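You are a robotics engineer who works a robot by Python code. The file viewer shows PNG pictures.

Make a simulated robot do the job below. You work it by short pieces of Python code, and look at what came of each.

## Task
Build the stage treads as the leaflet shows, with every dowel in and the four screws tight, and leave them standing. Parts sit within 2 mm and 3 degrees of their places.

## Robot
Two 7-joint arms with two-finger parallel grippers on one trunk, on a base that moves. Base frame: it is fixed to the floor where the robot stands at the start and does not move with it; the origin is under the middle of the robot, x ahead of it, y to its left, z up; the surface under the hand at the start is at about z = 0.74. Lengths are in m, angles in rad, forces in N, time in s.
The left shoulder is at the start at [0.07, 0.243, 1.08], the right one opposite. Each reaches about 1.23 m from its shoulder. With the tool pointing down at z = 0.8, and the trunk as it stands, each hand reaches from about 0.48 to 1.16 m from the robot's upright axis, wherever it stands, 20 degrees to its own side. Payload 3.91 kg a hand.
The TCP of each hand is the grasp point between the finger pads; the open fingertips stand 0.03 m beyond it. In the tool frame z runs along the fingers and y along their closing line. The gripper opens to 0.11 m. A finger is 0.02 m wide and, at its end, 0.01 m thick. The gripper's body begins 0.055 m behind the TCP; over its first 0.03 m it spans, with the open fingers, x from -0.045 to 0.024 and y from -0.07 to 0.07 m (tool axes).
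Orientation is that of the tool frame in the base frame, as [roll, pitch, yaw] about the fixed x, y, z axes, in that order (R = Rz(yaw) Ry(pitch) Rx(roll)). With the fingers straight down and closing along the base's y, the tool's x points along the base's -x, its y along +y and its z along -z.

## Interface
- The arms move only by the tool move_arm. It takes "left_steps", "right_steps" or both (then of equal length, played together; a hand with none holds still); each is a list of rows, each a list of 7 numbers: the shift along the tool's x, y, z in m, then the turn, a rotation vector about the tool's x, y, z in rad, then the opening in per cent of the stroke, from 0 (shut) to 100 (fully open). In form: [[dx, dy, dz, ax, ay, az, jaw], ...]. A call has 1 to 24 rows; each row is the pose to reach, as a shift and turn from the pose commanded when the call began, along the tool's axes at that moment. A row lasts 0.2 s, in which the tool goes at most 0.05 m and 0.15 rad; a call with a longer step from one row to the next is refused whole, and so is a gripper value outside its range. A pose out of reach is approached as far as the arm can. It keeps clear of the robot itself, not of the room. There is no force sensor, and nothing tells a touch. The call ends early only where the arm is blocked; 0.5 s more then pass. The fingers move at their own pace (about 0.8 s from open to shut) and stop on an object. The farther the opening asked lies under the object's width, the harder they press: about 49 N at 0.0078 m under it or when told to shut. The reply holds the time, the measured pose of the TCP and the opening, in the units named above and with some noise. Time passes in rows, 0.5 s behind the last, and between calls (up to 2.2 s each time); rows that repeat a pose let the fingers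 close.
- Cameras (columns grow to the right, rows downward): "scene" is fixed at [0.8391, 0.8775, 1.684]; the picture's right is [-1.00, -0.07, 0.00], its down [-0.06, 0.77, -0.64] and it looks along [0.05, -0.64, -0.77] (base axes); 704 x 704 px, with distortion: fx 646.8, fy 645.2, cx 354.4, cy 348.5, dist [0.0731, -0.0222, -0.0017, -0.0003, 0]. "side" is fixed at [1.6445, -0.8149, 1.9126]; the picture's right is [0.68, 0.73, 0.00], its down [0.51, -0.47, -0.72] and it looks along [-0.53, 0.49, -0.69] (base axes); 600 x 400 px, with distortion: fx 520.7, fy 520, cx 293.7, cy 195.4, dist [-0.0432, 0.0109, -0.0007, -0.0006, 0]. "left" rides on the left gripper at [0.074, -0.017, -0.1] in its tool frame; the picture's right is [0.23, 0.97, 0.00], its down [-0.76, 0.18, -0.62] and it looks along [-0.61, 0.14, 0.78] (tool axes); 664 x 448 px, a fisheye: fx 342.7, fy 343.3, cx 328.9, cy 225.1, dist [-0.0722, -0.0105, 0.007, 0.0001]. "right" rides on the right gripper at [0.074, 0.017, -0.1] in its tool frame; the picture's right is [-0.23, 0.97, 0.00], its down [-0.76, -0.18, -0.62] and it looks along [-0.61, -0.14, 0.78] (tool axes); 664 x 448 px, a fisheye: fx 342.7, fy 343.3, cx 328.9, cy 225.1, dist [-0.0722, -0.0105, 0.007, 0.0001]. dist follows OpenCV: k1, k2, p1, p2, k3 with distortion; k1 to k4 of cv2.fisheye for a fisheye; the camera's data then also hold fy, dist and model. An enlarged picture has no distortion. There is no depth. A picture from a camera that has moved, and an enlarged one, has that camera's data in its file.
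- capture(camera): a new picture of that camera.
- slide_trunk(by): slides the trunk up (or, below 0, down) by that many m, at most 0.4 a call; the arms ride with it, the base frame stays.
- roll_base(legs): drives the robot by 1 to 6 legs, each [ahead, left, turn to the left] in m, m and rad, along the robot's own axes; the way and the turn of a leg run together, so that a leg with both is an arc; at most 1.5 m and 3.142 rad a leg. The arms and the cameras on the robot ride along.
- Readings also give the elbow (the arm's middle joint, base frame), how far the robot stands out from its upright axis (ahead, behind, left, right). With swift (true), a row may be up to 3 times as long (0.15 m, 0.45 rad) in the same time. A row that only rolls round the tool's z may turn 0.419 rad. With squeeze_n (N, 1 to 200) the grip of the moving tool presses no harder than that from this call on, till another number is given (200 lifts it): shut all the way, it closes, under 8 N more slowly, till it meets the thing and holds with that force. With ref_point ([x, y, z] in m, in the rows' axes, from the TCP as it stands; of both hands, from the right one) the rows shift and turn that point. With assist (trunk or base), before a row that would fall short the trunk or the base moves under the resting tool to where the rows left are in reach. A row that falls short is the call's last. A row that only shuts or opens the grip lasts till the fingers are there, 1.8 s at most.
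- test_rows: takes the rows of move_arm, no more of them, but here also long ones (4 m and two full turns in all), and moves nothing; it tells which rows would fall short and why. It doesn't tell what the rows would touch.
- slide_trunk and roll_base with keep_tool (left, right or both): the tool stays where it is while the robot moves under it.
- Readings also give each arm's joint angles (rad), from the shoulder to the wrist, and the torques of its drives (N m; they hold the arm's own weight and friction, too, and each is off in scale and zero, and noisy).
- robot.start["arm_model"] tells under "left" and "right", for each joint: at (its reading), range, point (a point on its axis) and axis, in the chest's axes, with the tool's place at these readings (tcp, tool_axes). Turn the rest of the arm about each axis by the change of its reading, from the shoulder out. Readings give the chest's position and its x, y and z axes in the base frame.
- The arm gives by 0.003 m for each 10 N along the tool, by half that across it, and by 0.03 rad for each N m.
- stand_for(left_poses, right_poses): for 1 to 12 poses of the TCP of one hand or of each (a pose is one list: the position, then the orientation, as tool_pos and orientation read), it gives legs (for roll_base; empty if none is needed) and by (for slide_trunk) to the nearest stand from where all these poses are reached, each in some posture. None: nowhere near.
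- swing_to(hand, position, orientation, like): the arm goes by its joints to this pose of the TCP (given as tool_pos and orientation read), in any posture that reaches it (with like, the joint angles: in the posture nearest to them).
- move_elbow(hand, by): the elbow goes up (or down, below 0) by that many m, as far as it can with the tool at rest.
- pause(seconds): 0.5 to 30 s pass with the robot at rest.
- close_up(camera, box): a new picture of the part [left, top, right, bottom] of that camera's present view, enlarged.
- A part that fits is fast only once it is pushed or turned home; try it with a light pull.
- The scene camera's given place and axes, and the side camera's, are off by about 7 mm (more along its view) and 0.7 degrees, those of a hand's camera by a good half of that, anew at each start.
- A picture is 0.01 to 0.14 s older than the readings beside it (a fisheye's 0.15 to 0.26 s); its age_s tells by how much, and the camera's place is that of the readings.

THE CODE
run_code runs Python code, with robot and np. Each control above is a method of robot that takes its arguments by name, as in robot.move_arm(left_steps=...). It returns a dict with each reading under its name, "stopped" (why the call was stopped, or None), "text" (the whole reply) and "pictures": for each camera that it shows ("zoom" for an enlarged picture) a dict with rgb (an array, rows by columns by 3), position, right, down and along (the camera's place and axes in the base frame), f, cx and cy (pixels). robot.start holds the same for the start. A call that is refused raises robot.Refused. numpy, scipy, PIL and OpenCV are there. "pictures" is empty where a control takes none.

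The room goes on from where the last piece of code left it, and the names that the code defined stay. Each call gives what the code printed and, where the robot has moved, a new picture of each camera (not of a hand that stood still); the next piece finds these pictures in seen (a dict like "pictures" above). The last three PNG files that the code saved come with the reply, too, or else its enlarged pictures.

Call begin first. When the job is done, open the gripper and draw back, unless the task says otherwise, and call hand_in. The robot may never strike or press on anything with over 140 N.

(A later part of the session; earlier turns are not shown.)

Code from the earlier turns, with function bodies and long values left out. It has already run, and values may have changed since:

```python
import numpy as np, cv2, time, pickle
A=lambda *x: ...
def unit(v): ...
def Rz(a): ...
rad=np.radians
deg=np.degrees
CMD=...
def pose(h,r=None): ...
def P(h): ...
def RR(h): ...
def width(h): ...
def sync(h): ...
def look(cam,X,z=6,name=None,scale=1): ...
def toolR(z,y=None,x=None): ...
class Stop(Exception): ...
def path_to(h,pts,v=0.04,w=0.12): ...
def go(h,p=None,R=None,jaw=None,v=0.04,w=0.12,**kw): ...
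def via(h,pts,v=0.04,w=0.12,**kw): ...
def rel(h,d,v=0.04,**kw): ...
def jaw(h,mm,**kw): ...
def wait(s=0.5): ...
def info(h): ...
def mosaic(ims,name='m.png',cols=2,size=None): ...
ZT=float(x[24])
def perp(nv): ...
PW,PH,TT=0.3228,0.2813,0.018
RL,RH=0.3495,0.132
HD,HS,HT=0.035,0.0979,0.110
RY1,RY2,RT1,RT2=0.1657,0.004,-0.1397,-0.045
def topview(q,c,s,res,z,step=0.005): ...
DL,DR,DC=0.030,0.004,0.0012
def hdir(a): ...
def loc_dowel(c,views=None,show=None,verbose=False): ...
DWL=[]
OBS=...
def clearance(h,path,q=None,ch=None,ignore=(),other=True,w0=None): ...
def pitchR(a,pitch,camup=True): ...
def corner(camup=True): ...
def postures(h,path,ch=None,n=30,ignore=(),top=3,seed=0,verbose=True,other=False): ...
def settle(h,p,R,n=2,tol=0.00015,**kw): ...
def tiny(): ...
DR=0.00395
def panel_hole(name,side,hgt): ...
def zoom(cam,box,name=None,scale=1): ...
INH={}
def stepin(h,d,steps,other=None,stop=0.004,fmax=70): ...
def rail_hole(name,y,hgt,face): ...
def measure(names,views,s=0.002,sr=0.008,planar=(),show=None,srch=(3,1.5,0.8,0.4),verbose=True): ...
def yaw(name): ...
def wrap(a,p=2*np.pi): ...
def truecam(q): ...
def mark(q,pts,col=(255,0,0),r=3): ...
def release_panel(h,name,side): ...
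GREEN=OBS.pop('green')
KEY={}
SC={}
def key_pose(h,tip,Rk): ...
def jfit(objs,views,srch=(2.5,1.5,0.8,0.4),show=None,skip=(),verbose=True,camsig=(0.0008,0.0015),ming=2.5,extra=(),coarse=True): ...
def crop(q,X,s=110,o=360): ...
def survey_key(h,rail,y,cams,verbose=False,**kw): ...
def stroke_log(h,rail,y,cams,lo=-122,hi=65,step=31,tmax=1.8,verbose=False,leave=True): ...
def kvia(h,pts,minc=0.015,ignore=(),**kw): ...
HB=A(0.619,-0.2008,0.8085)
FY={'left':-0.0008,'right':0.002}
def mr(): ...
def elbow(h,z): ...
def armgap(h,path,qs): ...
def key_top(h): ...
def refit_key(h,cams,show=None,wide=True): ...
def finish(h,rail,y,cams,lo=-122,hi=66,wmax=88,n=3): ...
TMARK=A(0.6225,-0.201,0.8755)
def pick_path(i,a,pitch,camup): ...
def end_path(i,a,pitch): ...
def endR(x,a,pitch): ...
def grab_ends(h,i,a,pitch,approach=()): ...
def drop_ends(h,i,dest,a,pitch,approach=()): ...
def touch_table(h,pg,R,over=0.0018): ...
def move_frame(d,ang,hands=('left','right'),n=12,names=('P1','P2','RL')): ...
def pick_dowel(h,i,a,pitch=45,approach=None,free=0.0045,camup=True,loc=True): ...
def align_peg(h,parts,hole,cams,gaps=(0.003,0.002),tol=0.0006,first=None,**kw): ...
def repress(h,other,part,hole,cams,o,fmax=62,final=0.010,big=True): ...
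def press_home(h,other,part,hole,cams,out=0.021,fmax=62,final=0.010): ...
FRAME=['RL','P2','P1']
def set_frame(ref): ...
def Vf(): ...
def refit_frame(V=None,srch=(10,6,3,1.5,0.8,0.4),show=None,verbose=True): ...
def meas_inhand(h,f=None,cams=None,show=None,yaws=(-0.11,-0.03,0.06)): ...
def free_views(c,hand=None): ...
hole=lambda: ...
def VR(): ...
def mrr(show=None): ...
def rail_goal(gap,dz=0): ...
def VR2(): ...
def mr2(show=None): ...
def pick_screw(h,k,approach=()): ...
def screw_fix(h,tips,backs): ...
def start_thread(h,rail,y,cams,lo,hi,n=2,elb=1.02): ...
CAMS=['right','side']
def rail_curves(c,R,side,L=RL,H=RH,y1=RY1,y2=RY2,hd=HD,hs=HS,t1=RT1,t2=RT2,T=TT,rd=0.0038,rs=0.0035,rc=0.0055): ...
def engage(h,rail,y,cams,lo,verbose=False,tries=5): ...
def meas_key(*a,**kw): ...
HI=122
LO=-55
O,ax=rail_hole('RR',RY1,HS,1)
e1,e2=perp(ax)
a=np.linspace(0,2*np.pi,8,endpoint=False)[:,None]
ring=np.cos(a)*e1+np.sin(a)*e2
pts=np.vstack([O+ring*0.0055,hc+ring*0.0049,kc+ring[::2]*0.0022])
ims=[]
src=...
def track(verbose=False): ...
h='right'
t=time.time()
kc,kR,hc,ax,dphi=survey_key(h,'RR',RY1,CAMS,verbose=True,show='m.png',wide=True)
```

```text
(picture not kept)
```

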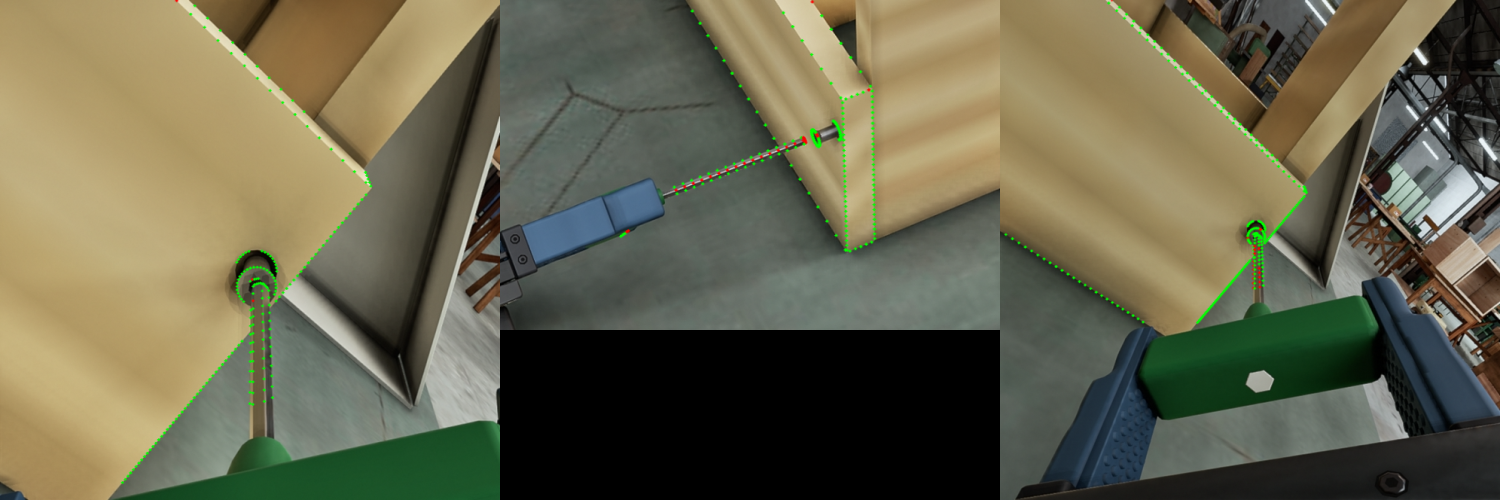

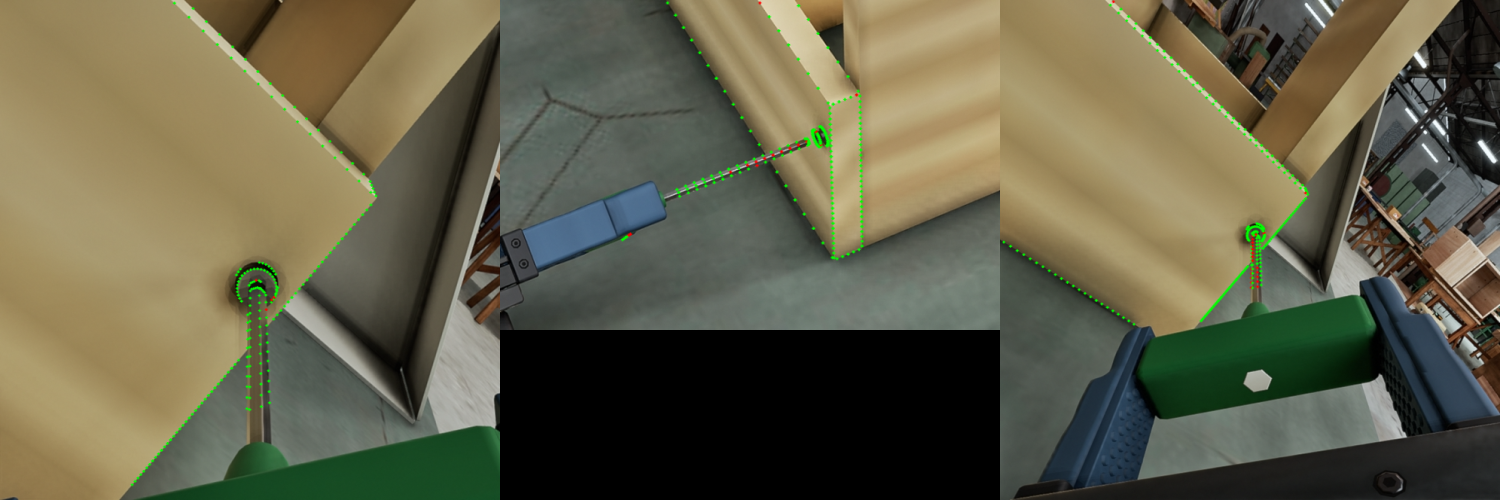

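```python
tiny()
h='right'
H,axp=panel_hole('P2',1,0.17); print(H,P('left'))
pl,Rl=pose('left'); jaw('left',36,safe=False); Rn=pitchR(np.arctan2(axp[1],axp[0]),20); pn=H+axp*0.02-Rn[:,1]*FY['left']
go('left',pn,Rn,v=0.015,safe=False); settle('left',pn,Rn,2); jaw('left',0,safe=False,squeeze_n=200); sync('left'); info('left')
wait(0.6); track(True); t=time.time()
while SC['out']>0.0028: stroke_log(h,'RR',RY1,CAMS,LO,HI,step=200); track()
ok=finish(h,'RR',RY1,CAMS,LO,HI); print(ok,time.time()-t, KEY[h][0]*1000); info(h)
wait(0.6); O,ax=rail_hole('RR',RY1,HS,1)
mosaic([crop(look(h,O,6),O,150,600),crop(look('side',O,6),O,60,600)],'m.png',2)
```

```text
[0.7895 0.4139 0.9094] [0.7909 0.3769 0.9068]
left p [0.7894 0.395  0.9099] z [ 0.021 -0.94  -0.342] x [ 0.007 -0.342  0.94 ] w 17.7 err [0. 0. 0.] [0. 0. 0.] q [ 0.94  1.18 -1.21  1.62 -0.53  1.08 -1.65] elb [0.32 0.73 1.1 ]
frame moved [-0.7  0.1] 1.2 u_mid,v_L [0.7886 0.432 ] yaw 22.4 [(353, 368), (601, 653)]
out 4.11 dep 2.7 from -62 | 184:1.14/-35
out 2.60 from -60 | 23:1.0/-30 46:1.1/-31 69:1.0/-32 92:0.8/-31 115:1.2/-34 138:1.2/-32 161:1.0/-35 182:0.9/-34
out 1.12 from -60 | 23:1.5/-31 46:1.3/-29 54:1.5/-30 62:1.4/-29 69:1.3/-31 77:1.4/-28 85:1.4/-29 93:1.4/-29 101:1.4/-29 108:0.9/-31 116:1.4/-32 124:1.4/-29 132:1.3/-32 140:1.5/-32 147:1.5/-29 155:1.6/-32 163:1.3/-38 171:1.6/-34 179:2.2/-53 182:2.1/-62
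  engage 0 [-1.15  1.32 -1.55] [(156, 177), (71, 112), (214, 246)]
out -0.95 from -6 | 8:2.1/-59 11:2.1/-62 14:2.5/-71 17:2.6/-72 20:2.6/-81 23:3.0/-75 26:3.1/-90
True 415.0803554058075 [  0.174   -0.6451 127.9558]
right p [ 0.9654 -0.0538  0.8375] z [-0.028  1.    -0.001] x [0.247 0.008 0.969] w 74.9 err [-1.1 -0.6 -0.1] [1. 5. 4.] q [ 1.06  0.53 -1.42  1.1  -0.16  1.04 -1.68] elb [ 0.55 -0.48  1.  ]
at 3381 s; pictures: scene, right, left, side, t.png, m.png
```

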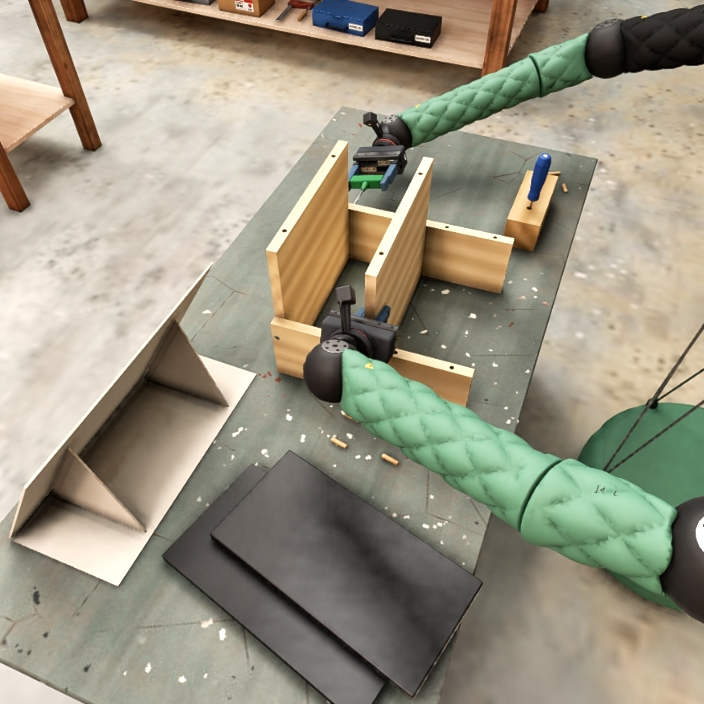

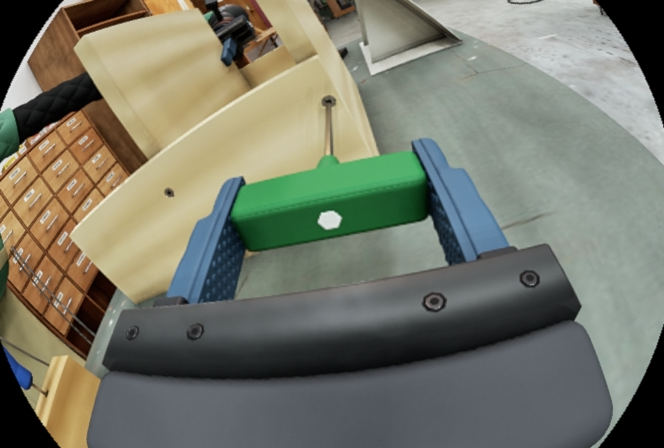

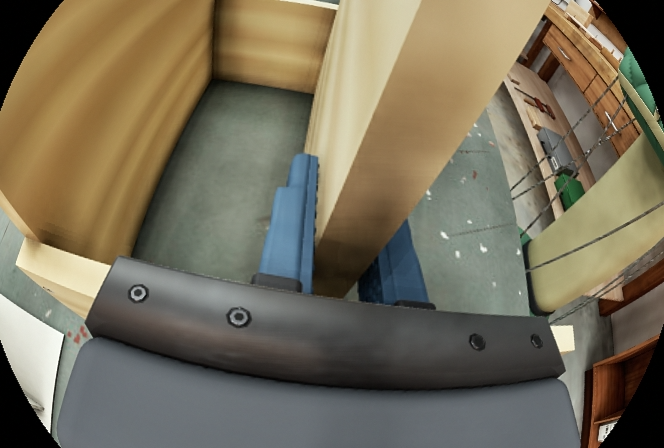

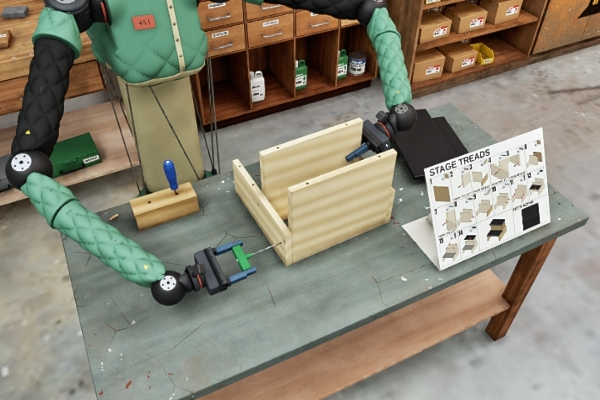

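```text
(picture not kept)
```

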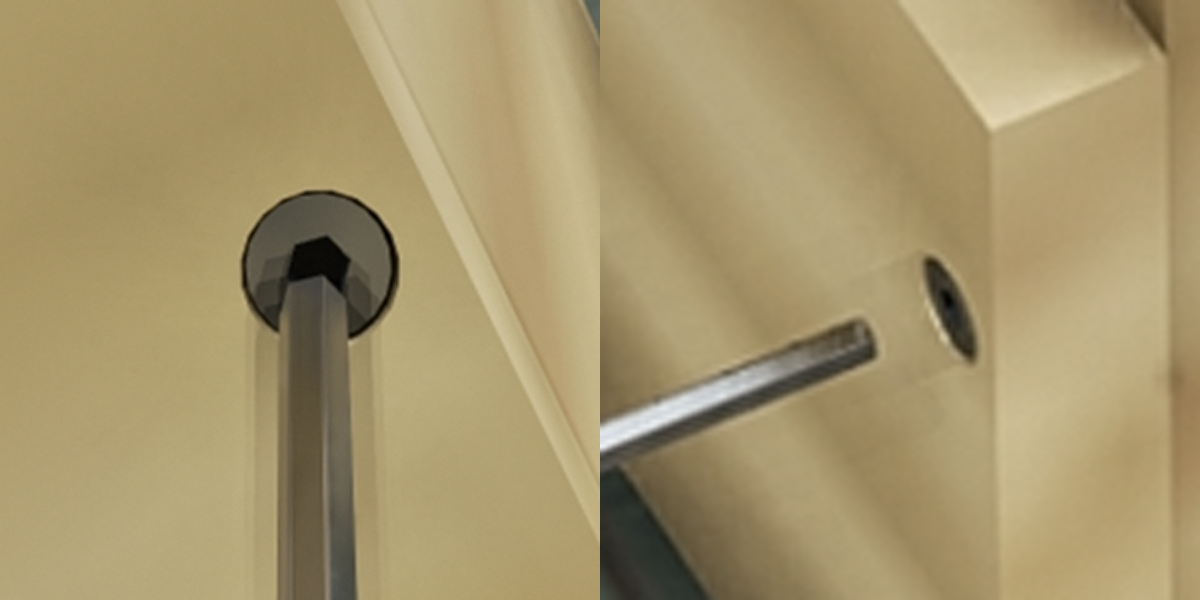

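```python
tiny()
h='right'; track(True)
O,ax=rail_hole('RR',RY1,HS,1)
rel(h,-ax*0.05,v=0.02,safe=False)
Rk=Rz(-0.015)@toolR([0,0,-1],x=[0,1,0])
pa,Ra=key_pose(h,A(0.74,-0.23,0.89),Rk); pb,Rb=key_pose(h,HB+A(0,0,0.05),Rk); pc,Rc=key_pose(h,HB+A(0,0,0.008),Rk)
kvia(h,[(P(h)+A(-0.08,-0.06,0.15),None),(pa,Ra),(pb,Rb)]); info(h)
sync(h); settle(h,pb,Rb,1); go(h,CMD[h][0]+pc-pb,v=0.015,safe=False); settle(h,pc,Rc,2); wait(0.6)
kc,kR=refit_key(h,[h,'side','scene'])
V=[truecam(look(h,HB,4.5)),look('side',HB,6),look('scene',HB,6)]
mosaic([crop(dict(q,rgb=mark(q,[HB,kc,A(kc[0],kc[1],HB[2])],r=1)),HB,s,500) for q,s in zip(V,(120,70,70))],'m.png',3); print((kc-HB)*1000)
```

```text
frame moved [-0.1  2.3] 11.5 u_mid,v_L [0.7881 0.4351] yaw 34.7 [(352, 375), (585, 649)]
right p [ 0.624  -0.2001  0.9866] z [ 0.002 -0.005 -1.   ] x [ 0.054  0.999 -0.005] w 74.9 err [4.6 0.4 0.1] [-1. -0. -4.] q [ 2.01  0.89 -2.2   2.3  -1.55  1.18 -0.2 ] elb [ 0.46 -0.64  1.37]
inl [(59, 62), (31, 40), (32, 34)] | d [0.9, 0.2, -0.8, -0.5, 6.6, 23.1] [-0.2, 0.6, 0.3, 0.3, -0.1, -0.1] | sd [0.21, 0.08, 0.61] [0.25, 0.3, 0.61]
inl [(60, 62), (32, 41), (32, 34)] | d [0.0, -0.0, -0.1, 0.4, 0.2, 3.2] [-0.2, 0.5, 0.2, 0.3, 0.0, 0.0] | sd [0.13, 0.07, 0.28] [0.24, 0.25, 0.31]
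key [  1.1  -0.5 127.1] [ 0.011 -0.002  1.   ]
[1.3698 1.769  9.3755]
at 3390 s; pictures: scene, right, side, t.png, m.png
```

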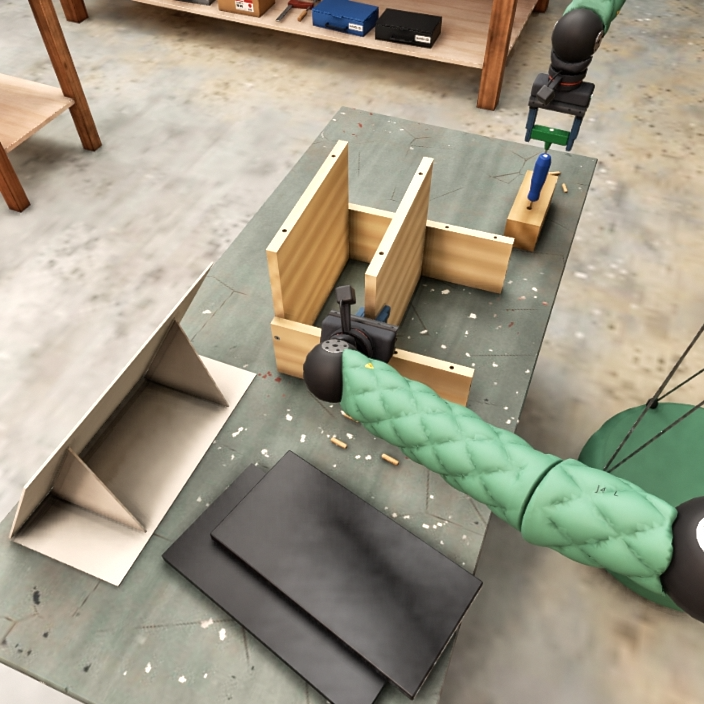

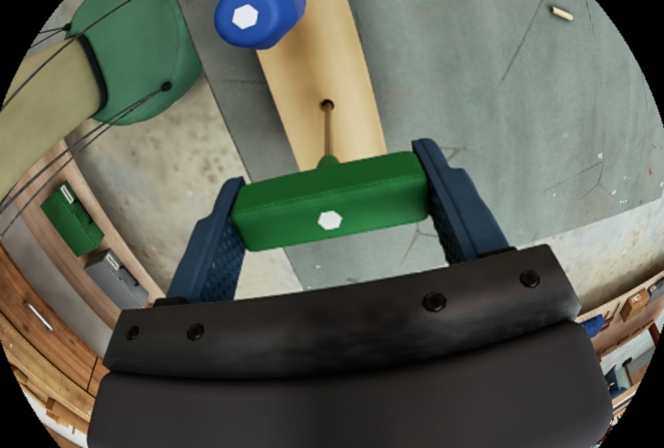

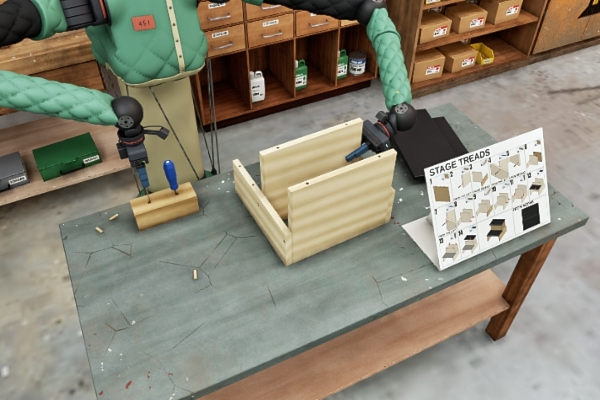

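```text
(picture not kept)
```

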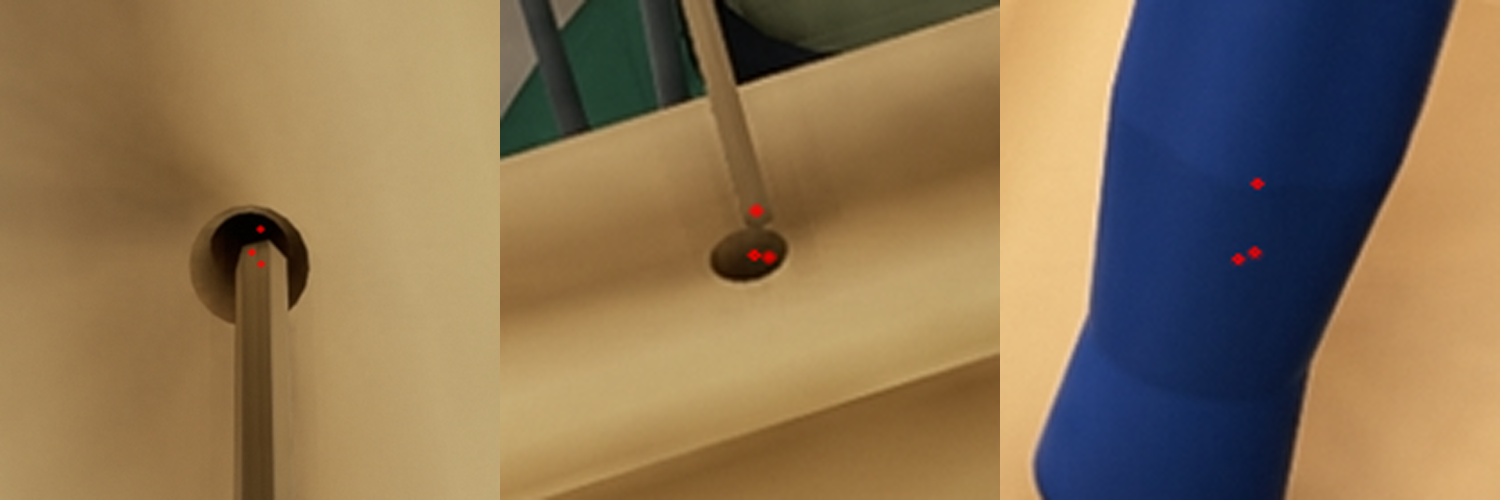

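```python
tiny()
h='right'
rel(h,[-0.0014,-0.0026,-0.004],v=0.005,safe=False); wait(0.6)
q0=look(h,HB,4.5); q1=look('side',HB,6)
stepin(h,[0,0,-1],[0.004]*3+[0.012]*3+[0.006,0.004,0.003,0.002,0.002,0.002,0.002],stop=0.003,fmax=12)
tipz=(P(h)+RR(h)@KEY[h][0]); print(tipz)
if tipz[2]<0.753:
    rel(h,[0,0,0.0015],safe=False); jaw(h,105,safe=False); rel(h,[0,0,0.09],v=0.02,safe=False); OBS['green']=GREEN
wait(0.6)
mosaic([crop(q0,HB,120,400),crop(q1,HB,70,400),look('side',TMARK,6)['rgb'],topview(look(h,TMARK,2.5),TMARK,0.1,0.00025,0.8755)],'m.png',4,400)
```

```text
cmd:adv 4.0:5.3(-2N) 8.0:8.1(-2N) 12.0:12.7(-0N) 24.0:25.0(1N) 36.0:35.6(-2N) 48.0:47.5(-3N) 54.0:53.7(-1N) 58.0:58.2(-2N) 61.0:62.3(-2N) 63.0:62.9(-1N) 65.0:65.5(-3N) 67.0:66.5(-3N) 69.0:65.6(3N) lateral [2.5 0.8 0. ]
[ 0.6204 -0.2018  0.747 ]
at 3402 s; pictures: scene, right, side, t.png, m.png
```

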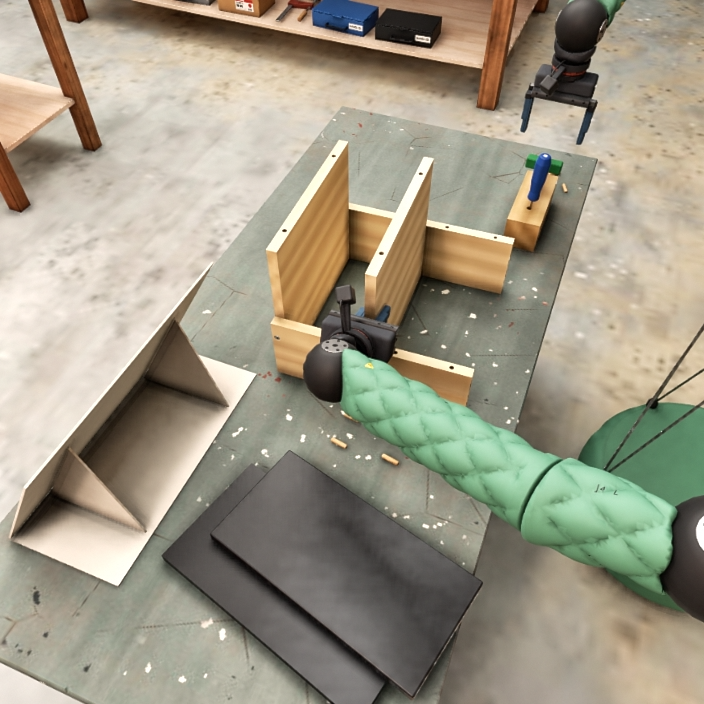

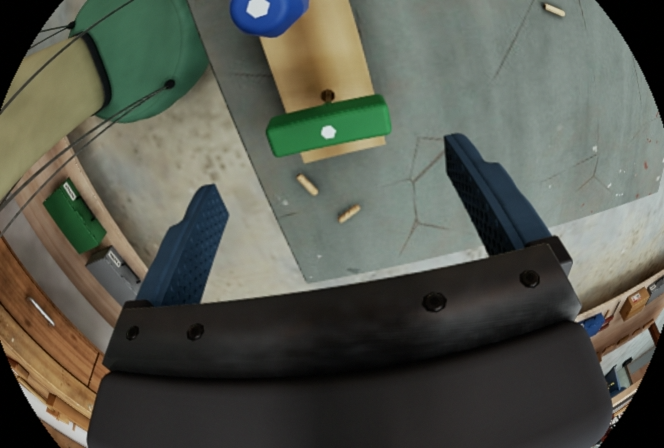

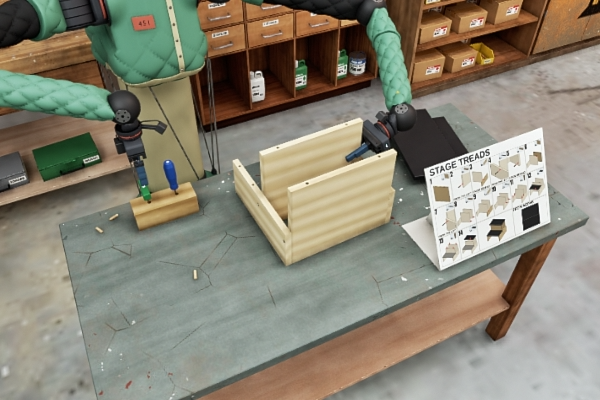

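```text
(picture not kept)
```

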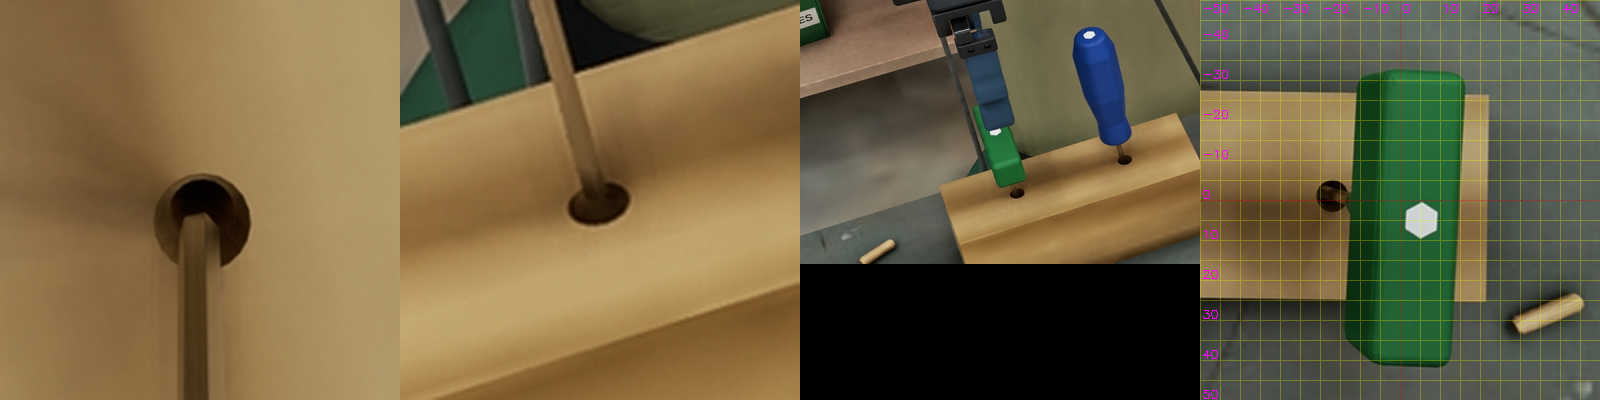

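```python
tiny()
track(True)
release_panel('left','P2',1); rel('left',[-0.03,0.03,0.15])
rel('right',[0.06,-0.05,0.06])
wait(0.6); track(True)
q1=zoom('side',[425,205,515,265]); q2=zoom('side',[455,170,555,237]); q3=zoom('side',[430,175,530,242])
mosaic([q1,q2],'m.png',2,780); mosaic([q3],'a.png',1,1200)
```

```text
frame moved [-0.1 -0.2] -1.4 u_mid,v_L [0.7882 0.435 ] yaw 33.4 [(355, 370), (589, 651)]
frame moved [-0.1  0. ] 0.3 u_mid,v_L [0.788 0.435] yaw 33.6 [(353, 367), (444, 470)]
at 3407 s; pictures: scene, right, left, side, t.png, m.png, a.png
```

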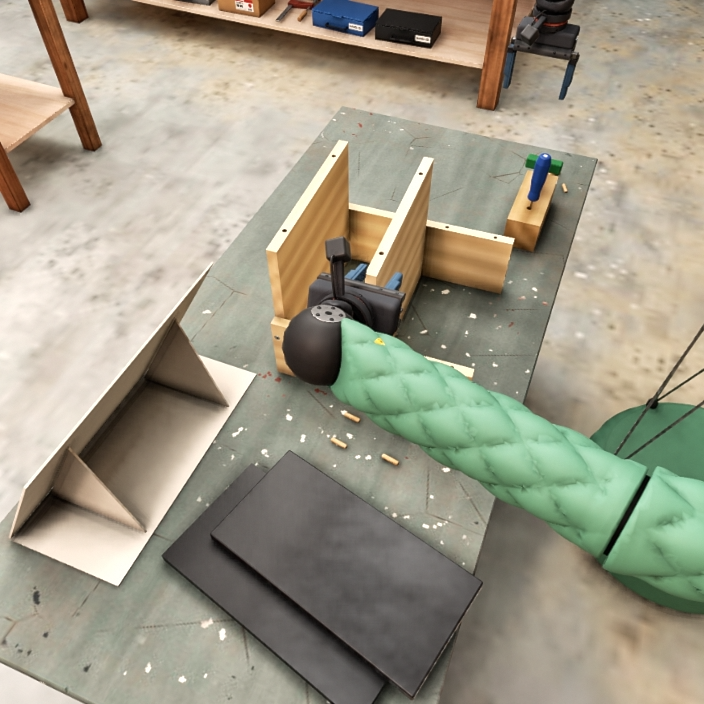

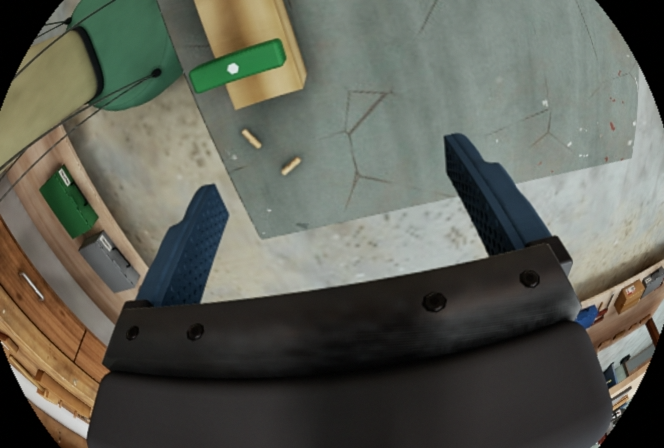

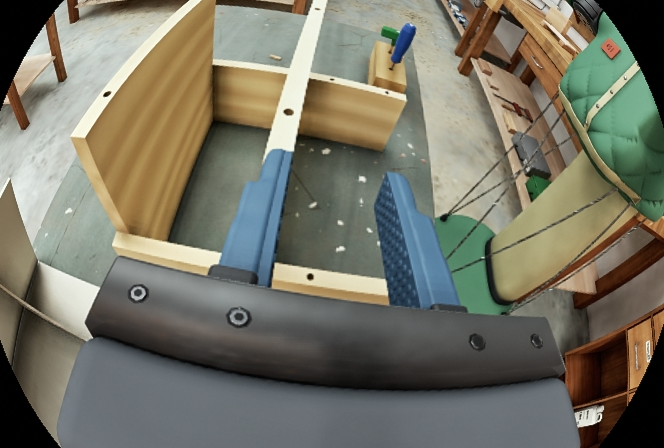

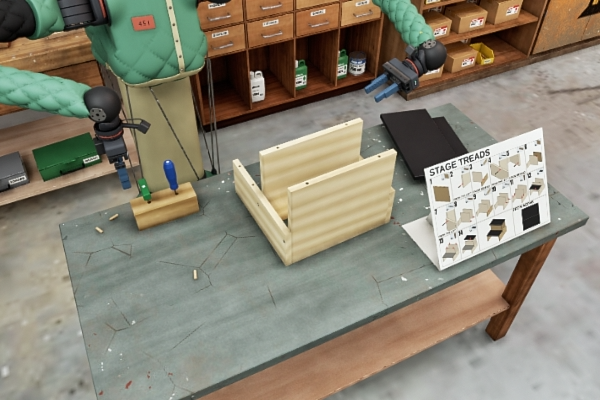

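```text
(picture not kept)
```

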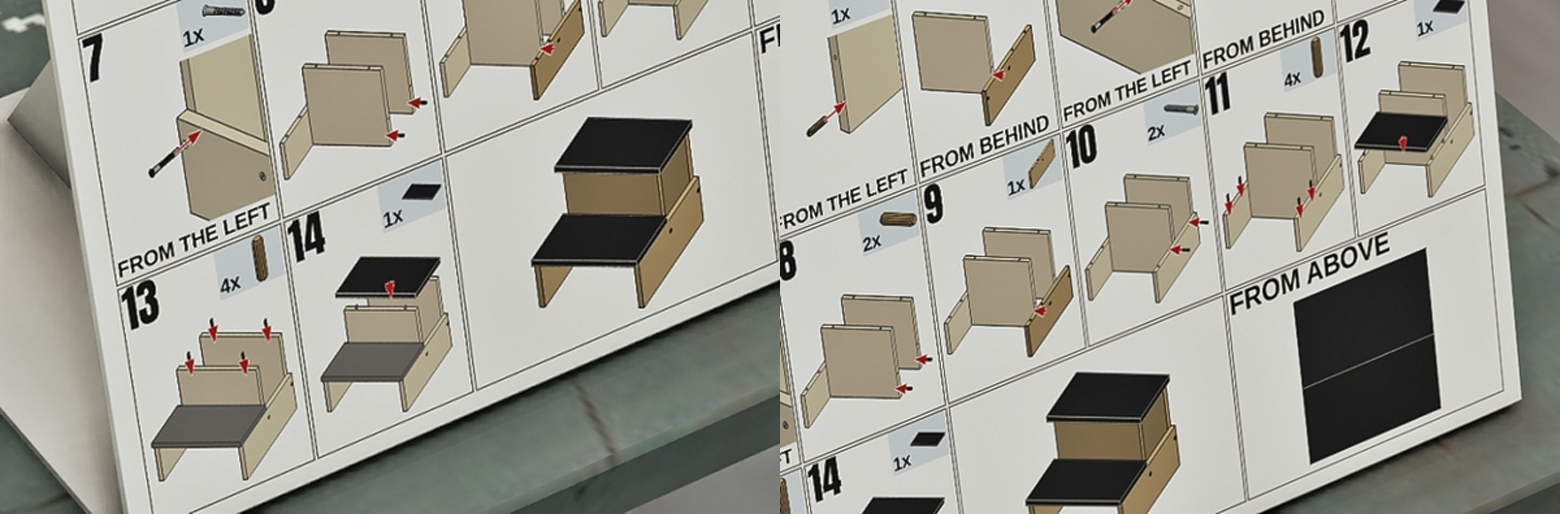

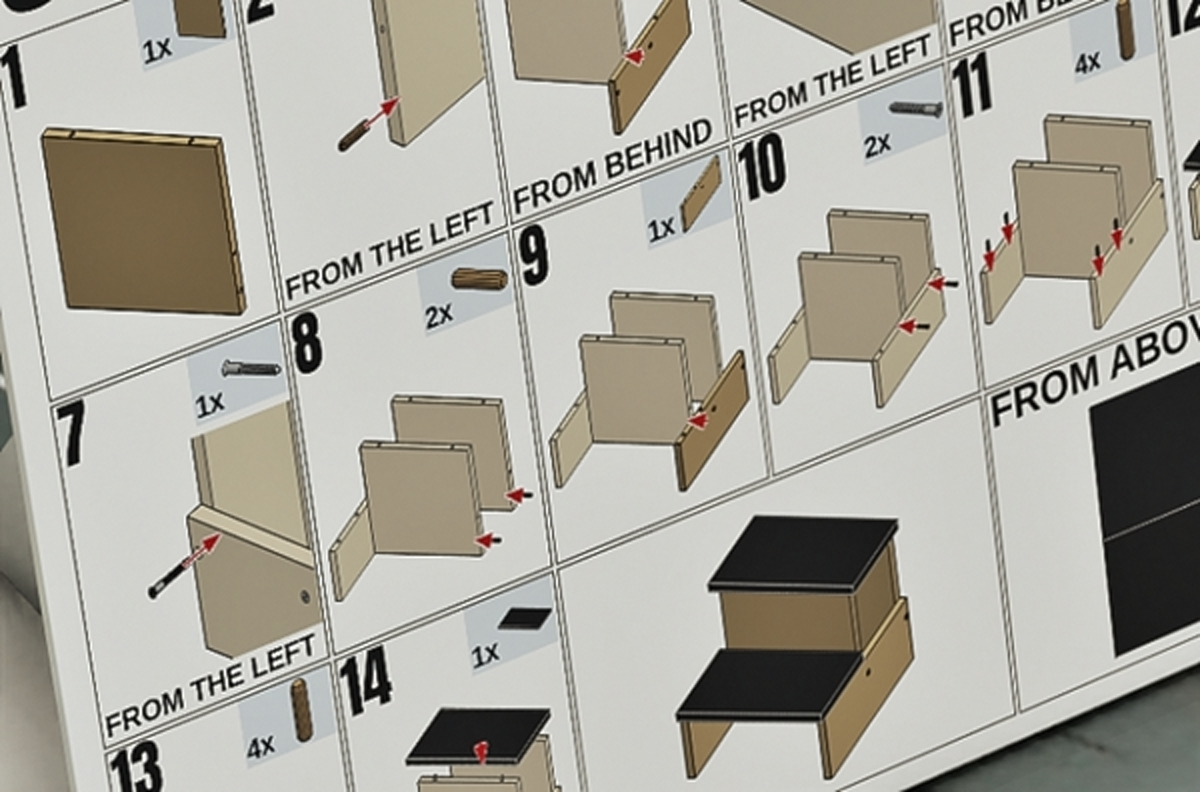

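```python
tiny()
src='''
def top_hole(name,k):
    c,R,d=OBS[name]
    if name[0]=='R': return c+R@A(0,(RT1,RT2)[k],RH/2),-R[:,2]
    s=np.sign(R[:,0]@A(0,1,0))*(1 if k else -1); return c+R@A(s*HT,0,PH/2),-R[:,2]
def insR(a,pitch=45): return pitchR(rad(a),pitch,False)
def pickpose(h,x,a,pitch=45,free=0.0045):
    a=x[2]+np.round((rad(a)-x[2])/np.pi)*np.pi; c=A(x[0],x[1],0)-hdir(a)*(DL/2-free); R=pitchR(a,pitch); return A(c[0],c[1],ZT)-R@corner()-R[:,1]*FY[h]*0.6,R
'''
exec(src); open('lib4.py','a').write(src)
for i in (9,1,2,0,11,5,7,8):
    V=free_views(DWL[i])
    try: DWL[i]=loc_dowel(DWL[i],views=V) if V else DWL[i]
    except Stop as e: print(e)
    print(i,DWL[i][:2],deg(DWL[i][2]).round(0),[q['cam'] for q in V])
for n in('RR','RL','P2','P1'): print(n,top_hole(n,0)[0],top_hole(n,1)[0])
h='right'
for i,angs in ((5,(-15,165)),(7,(-68,112)),(8,(25,205))):
    for a in angs:
        p,R=pickpose(h,DWL[i],a); path=[(p+A(0,0,0.1),R,18),(p+A(0,0,0.05),R,18),(p,R,18)]
        print('pick',i,a,{k:v for k,v in clearance(h,path,other=False)[0].items() if v[0]<0.02 and k[0]=='hand'}); postures(h,path,top=2,n=16)
for k in(0,1):
    for a in (0,45,90):
        H,_=top_hole('RR',k); R=insR(a); p=H+A(0,0,0.032)-hdir(rad(a))*0.024; path=[(p+A(0,0,0.08),R,8),(p,R,8)]
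        print('ins',k,a,{k:v for k,v in clearance(h,path,other=False)[0].items() if v[0]<0.02 and k[0]=='hand'}); postures(h,path,top=2,n=16)
```

```text
9 [0.7012 0.5435] -11.0 ['scene']
1 [0.7  0.49] -10.0 []
2 [0.7937 0.5448] -10.0 ['scene']
0 [0.79 0.49] -10.0 []
11 [0.5912 0.5114] 22.0 []
5 [ 0.8866 -0.1576] -15.0 ['side']
7 [ 0.5634 -0.3119] -68.0 ['scene', 'side']
8 [ 0.5972 -0.3635] 26.0 ['side']
RR [0.6562 0.0805 0.8714] [0.7508 0.0837 0.8714]
RL [0.6447 0.4211 0.8714] [0.7394 0.4243 0.8714]
P2 [0.7978 0.1457 1.0207] [0.7904 0.3656 1.0207]
P1 [0.9594 0.1512 1.0207] [0.952  0.371  1.0207]
pick 5 -15 {}
 1.44 [ 1.58  0.65 -2.04  1.9   0.58 -1.25 -1.26] -> [ 1.46  0.61 -2.08  1.82  0.46 -1.21 -1.18] marg 0.49 j3 j6 1.21 clr 0.035 self 0.30 jump 0.06
 1.33 [ 1.33  0.71 -1.72  1.9   0.49 -1.37 -1.45] -> [ 1.23  0.68 -1.77  1.82  0.37 -1.3  -1.39] marg 0.59 j4 j6 1.30 clr 0.021 self 0.29 jump 0.06
pick 5 165 {}
 1.49 [ 1.6   0.36 -2.19  1.    2.5  -1.67  0.69] -> [ 1.48  0.32 -2.21  0.91  2.47 -1.62  0.63] marg 0.35 j6 j6 1.62 clr 0.116 self 0.29 jump 0.08
 1.39 [ 1.47  0.42 -1.89  1.   -0.88  1.77 -2.35] -> [ 1.37  0.38 -1.92  0.91 -0.91  1.71 -2.42] marg 0.25 j6 j6 1.71 clr 0.116 self 0.29 jump 0.08
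pick 7 -68 {('hand', 'block'): (-0.0082, 2), ('hand', 'green'): (-0.0056, 2)}
 none
pick 7 112 {}
 1.57 [ 0.15  1.11 -0.37  2.07 -1.29  1.46 -1.38] -> [ 0.08  1.06 -0.42  1.99 -1.38  1.41 -1.48] marg 0.42 j4 j6 1.41 clr 0.116 self 0.25 jump 0.06
 1.57 [ 0.38  1.26 -0.69  2.07 -1.18  1.29 -1.44] -> [ 0.3   1.2  -0.75  1.99 -1.26  1.23 -1.53] marg 0.42 j4 j6 1.23 clr 0.116 self 0.27 jump 0.06
pick 8 25 {}
 none
pick 8 205 {('hand', 'block'): (0.0195, 2)}
 1.39 [ 1.66  0.91 -2.15  1.91 -1.3   1.76 -2.65] -> [ 1.54  0.86 -2.19  1.83 -1.37  1.65 -2.66] marg 0.25 j6 j6 1.65 clr 0.072 self 0.30 jump 0.07
 1.32 [ 1.56  0.95 -2.02  1.91  1.8  -1.83  0.51] -> [ 1.45  0.9  -2.06  1.83  1.72 -1.72  0.49] marg 0.17 j6 j6 1.72 clr 0.072 self 0.30 jump 0.06
ins 0 0 {}
 1.34 [ 2.03  0.12 -2.23  2.27  0.85 -1.31  2.37] -> [ 1.92  0.07 -2.3   2.24  0.74 -1.34  2.45] marg 0.22 j4 j6 1.32 clr 0.161 self 0.23 jump 0.13
 1.34 [ 1.98  0.16 -2.19  2.27 -2.3   1.36 -0.82] -> [ 1.87  0.11 -2.26  2.24 -2.42  1.38 -0.74] marg 0.22 j4 j6 1.37 clr 0.160 self 0.23 jump 0.13
ins 0 45 {}
 1.28 [ 1.27  0.64 -1.53  2.32 -2.48  1.15 -2.13] -> [ 1.17  0.64 -1.6   2.29 -2.63  1.1  -2.12] marg 0.17 j4 j6 1.10 clr 0.064 self 0.27 jump 0.15
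 1.27 [ 1.61  0.61 -1.88  2.32 -2.52  0.97 -1.86] -> [ 1.5   0.59 -1.93  2.29 -2.68  0.96 -1.82] marg 0.17 j4 j6 0.96 clr 0.076 self 0.27 jump 0.17
ins 0 90 {('hand', 'blue'): (-0.0082, 1)}
 1.43 [ 1.26  0.72 -1.46  2.13  1.49 -0.84 -0.23] -> [ 1.18  0.71 -1.52  2.1   1.4  -0.78 -0.26] marg 0.36 j4 j6 0.78 clr 0.052 self 0.29 jump 0.09
 1.23 [ 1.83  0.61 -2.12  2.13  1.77 -0.35 -0.28] -> [ 1.78  0.56 -2.22  2.1   1.6  -0.23 -0.18] marg 0.34 j3 j6 0.23 clr 0.055 self 0.29 jump 0.15
ins 1 0 {}
 1.44 [ 1.95  0.21 -2.19  2.1  -2.31  1.24 -0.99] -> [ 1.85  0.17 -2.25  2.07 -2.42  1.26 -0.91] marg 0.32 j3 j6 1.25 clr 0.123 self 0.25 jump 0.12
 1.35 [ 1.31  0.41 -1.55  2.1   0.54 -1.69  1.62] -> [ 1.24  0.41 -1.62  2.07  0.43 -1.64  1.66] marg 0.30 j6 j6 1.64 clr 0.051 self 0.28 jump 0.11
ins 1 45 {}
 1.42 [ 1.61  0.6  -1.86  2.13 -2.39  0.84 -2.03] -> [ 1.5   0.59 -1.89  2.1  -2.55  0.83 -1.98] marg 0.32 j5 j6 0.83 clr 0.065 self 0.30 jump 0.15
 1.30 [ 1.91  0.47 -2.19  2.13 -2.51  0.64 -1.68] -> [ 1.76  0.47 -2.19  2.1  -2.66  0.68 -1.64] marg 0.20 j5 j6 0.66 clr 0.074 self 0.28 jump 0.16
ins 1 90 {}
 1.64 [ 1.12  0.62 -1.23  1.91  1.55 -1.01 -0.43] -> [ 1.04  0.62 -1.27  1.89  1.49 -0.95 -0.48] marg 0.58 j4 j6 0.95 clr 0.071 self 0.28 jump 0.08
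 1.64 [ 1.34  0.66 -1.51  1.91  1.68 -0.82 -0.44] -> [ 1.26  0.65 -1.55  1.89  1.61 -0.75 -0.47] marg 0.58 j4 j6 0.75 clr 0.090 self 0.29 jump 0.08
at 3407 s; pictures: t.png
```

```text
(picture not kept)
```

```python
tiny()
src='''
for _n in ('peg_view','meas_inhand','meas_dowel'):
    if '_'+_n not in globals(): globals()['_'+_n]=globals()[_n]
def peg_view(*a,**k): wait(0.6); return _peg_view(*a,**k)
def meas_inhand(*a,**k): wait(0.6); return _meas_inhand(*a,**k)
def meas_dowel(*a,**k): wait(0.6); return _meas_dowel(*a,**k)
'''
exec(src); open('lib4.py','a').write(src)
info('left')
via('left',[(A(0.72,0.66,1.1),None),(A(0.62,0.80,1.0),pitchR(rad(20),70))]); info('left')
h='right'
p,R=pickpose(h,DWL[5],165)
path=path_to(h,[(A(0.80,-0.22,1.02),None,18),(p+A(0,0,0.15),R),(p+A(0,0,0.05),R)]); w,qs=clearance(h,path); print({k:v for k,v in w.items() if v[0]<0.04},qs[-1].round(2))
wait(0.6)
for i in (9,1,2,0,11):
    V=free_views(DWL[i])
    try: DWL[i]=loc_dowel(DWL[i],views=V) if V else DWL[i]
    except Stop as e: print(e)
    print(i,DWL[i][:2],deg(DWL[i][2]).round(0),[q['cam'] for q in V])
```

```text
left p [0.7567 0.4914 1.0824] z [ 0.022 -0.939 -0.344] x [ 0.007 -0.344  0.939] w 39.8 err [-0.6  1.4  2.5] [ 2. -0.  1.] q [ 1.06  1.36 -1.12  1.66 -0.46  1.27 -1.5 ] elb [0.25 0.77 1.17]
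left p [0.6193 0.7982 1.0006] z [ 0.325  0.116 -0.939] x [0.881 0.325 0.345] w 39.8 err [-0.7 -1.8  0.6] [-2. -4.  3.] q [ 0.72  1.81 -0.98  1.86 -1.64  0.96  0.52] elb [0.07 0.78 1.32]
{} [ 1.4   0.41 -1.85  0.97 -0.94  1.75 -2.36]
9 [0.7012 0.5435] -11.0 []
1 [0.701  0.4889] -10.0 ['scene']
2 [0.7924 0.545 ] -10.0 ['scene']
0 [0.7911 0.4881] -8.0 ['scene']
11 [0.5912 0.5114] 22.0 []
at 3413 s; pictures: scene, left, side, t.png
```

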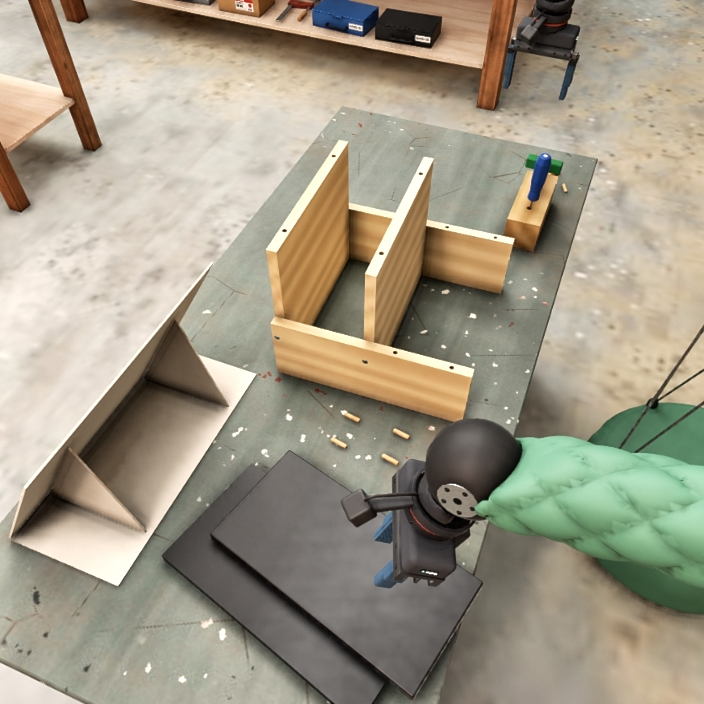

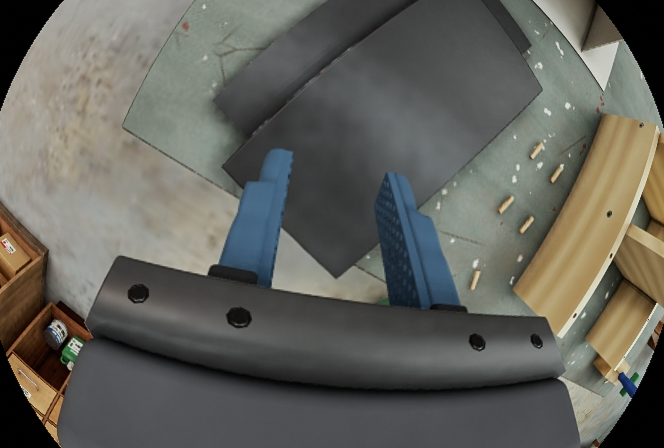

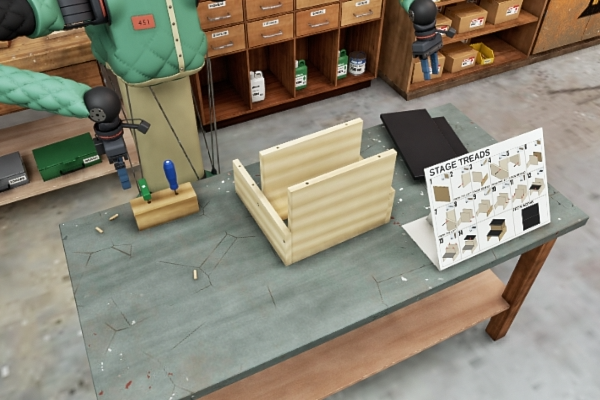

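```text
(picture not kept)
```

```python
tiny()
src='''
def pick2(h,i,a,approach=(),free=0.0045,pitch=45):
    p,R=pickpose(h,DWL[i],a,pitch,free); via(h,list(approach)+[(p+A(0,0,0.035),R,20/1.1)]); sync(h); settle(h,p+A(0,0,0.035),R,1); wait(0.6)
    q=look(h,[*DWL[i][:2],ZT+DR],3); x=loc_dowel(DWL[i],views=[q]); d=(x-DWL[i]); print('hand view',(d[:2]*1000).round(1),deg(wrap(d[2],np.pi)).round(1))
    if np.linalg.norm(d[:2])>0.006: mosaic([q],'m.png',1); raise Stop('dowel elsewhere')
    DWL[i]=x; a=x[2]+np.round((rad(a)-x[2])/np.pi)*np.pi; pg,R=pickpose(h,x,deg(a),pitch,free)
    go(h,pg+A(0,0,0.012),R,v=0.02); touch_table(h,pg,R); rel(h,[0,0,0.001],safe=False)
    jaw(h,0,squeeze_n=200,safe=False); p,R=pose(h); w=width(h); rel(h,[0,0,0.04],v=0.015,safe=False); print('grip %.1f %.1f'%(w*1000,width(h)*1000))
    cc=R.T@(A(x[0],x[1],ZT+DR)-A(p[0],p[1],pg[2]+0.0002)); cc[1]=FY[h]; INH[h]=(cc,unit((R.T@hdir(a))*A(1,0,1))); print(INH[h])
'''
exec(src); open('lib4.py','a').write(src)
h='right'
p,R=pickpose(h,DWL[5],165)
pick2(h,5,165,[(A(0.80,-0.22,1.02),None,18),(p+A(0,0,0.15),R)])
meas_inhand(h,show='m.png'); info(h)
```

```text
hand view [ 0.5 -1. ] 0.4
touch dz 0.5 lag 2.7 F 6 grip 6.1 6.1
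(array([0.0006, 0.0007, 0.0347]), array([0.7024, 0.    , 0.7118]))
inhand [ 0.29  1.21 34.64] [ 0.697 -0.071  0.713] [(15, 24), (0, 0), (0, 0)]
right p [ 0.9103 -0.1657  0.808 ] z [-0.685  0.187 -0.704] x [-0.681  0.178  0.71 ] w 6.1 err [-0.9  0.1  2.1] [4. 3. 2.] q [ 1.4   0.42 -1.85  0.98 -0.94  1.75 -2.37] elb [ 0.62 -0.43  1.13]
at 3429 s; pictures: scene, right, side, t.png, m.png
```

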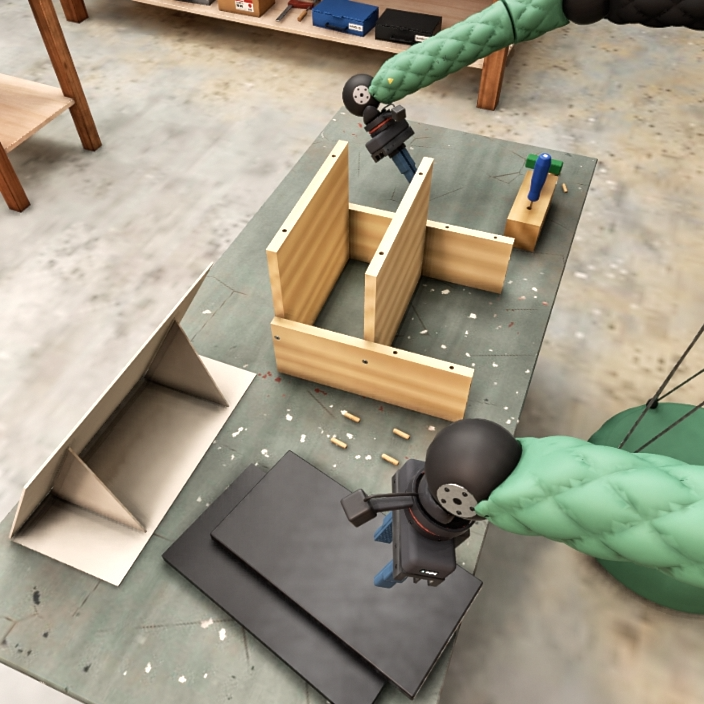

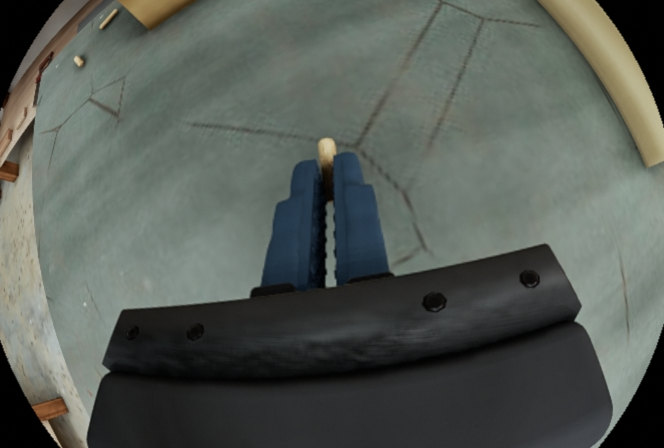

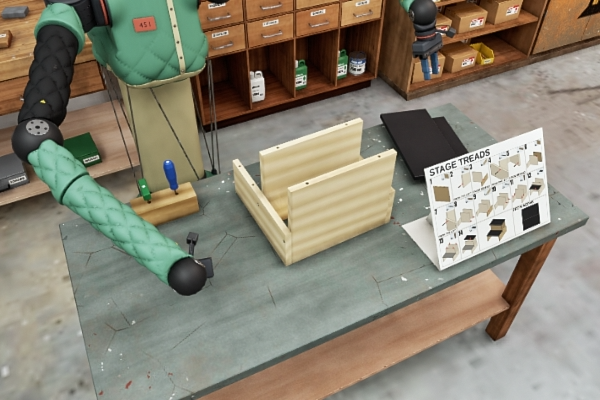

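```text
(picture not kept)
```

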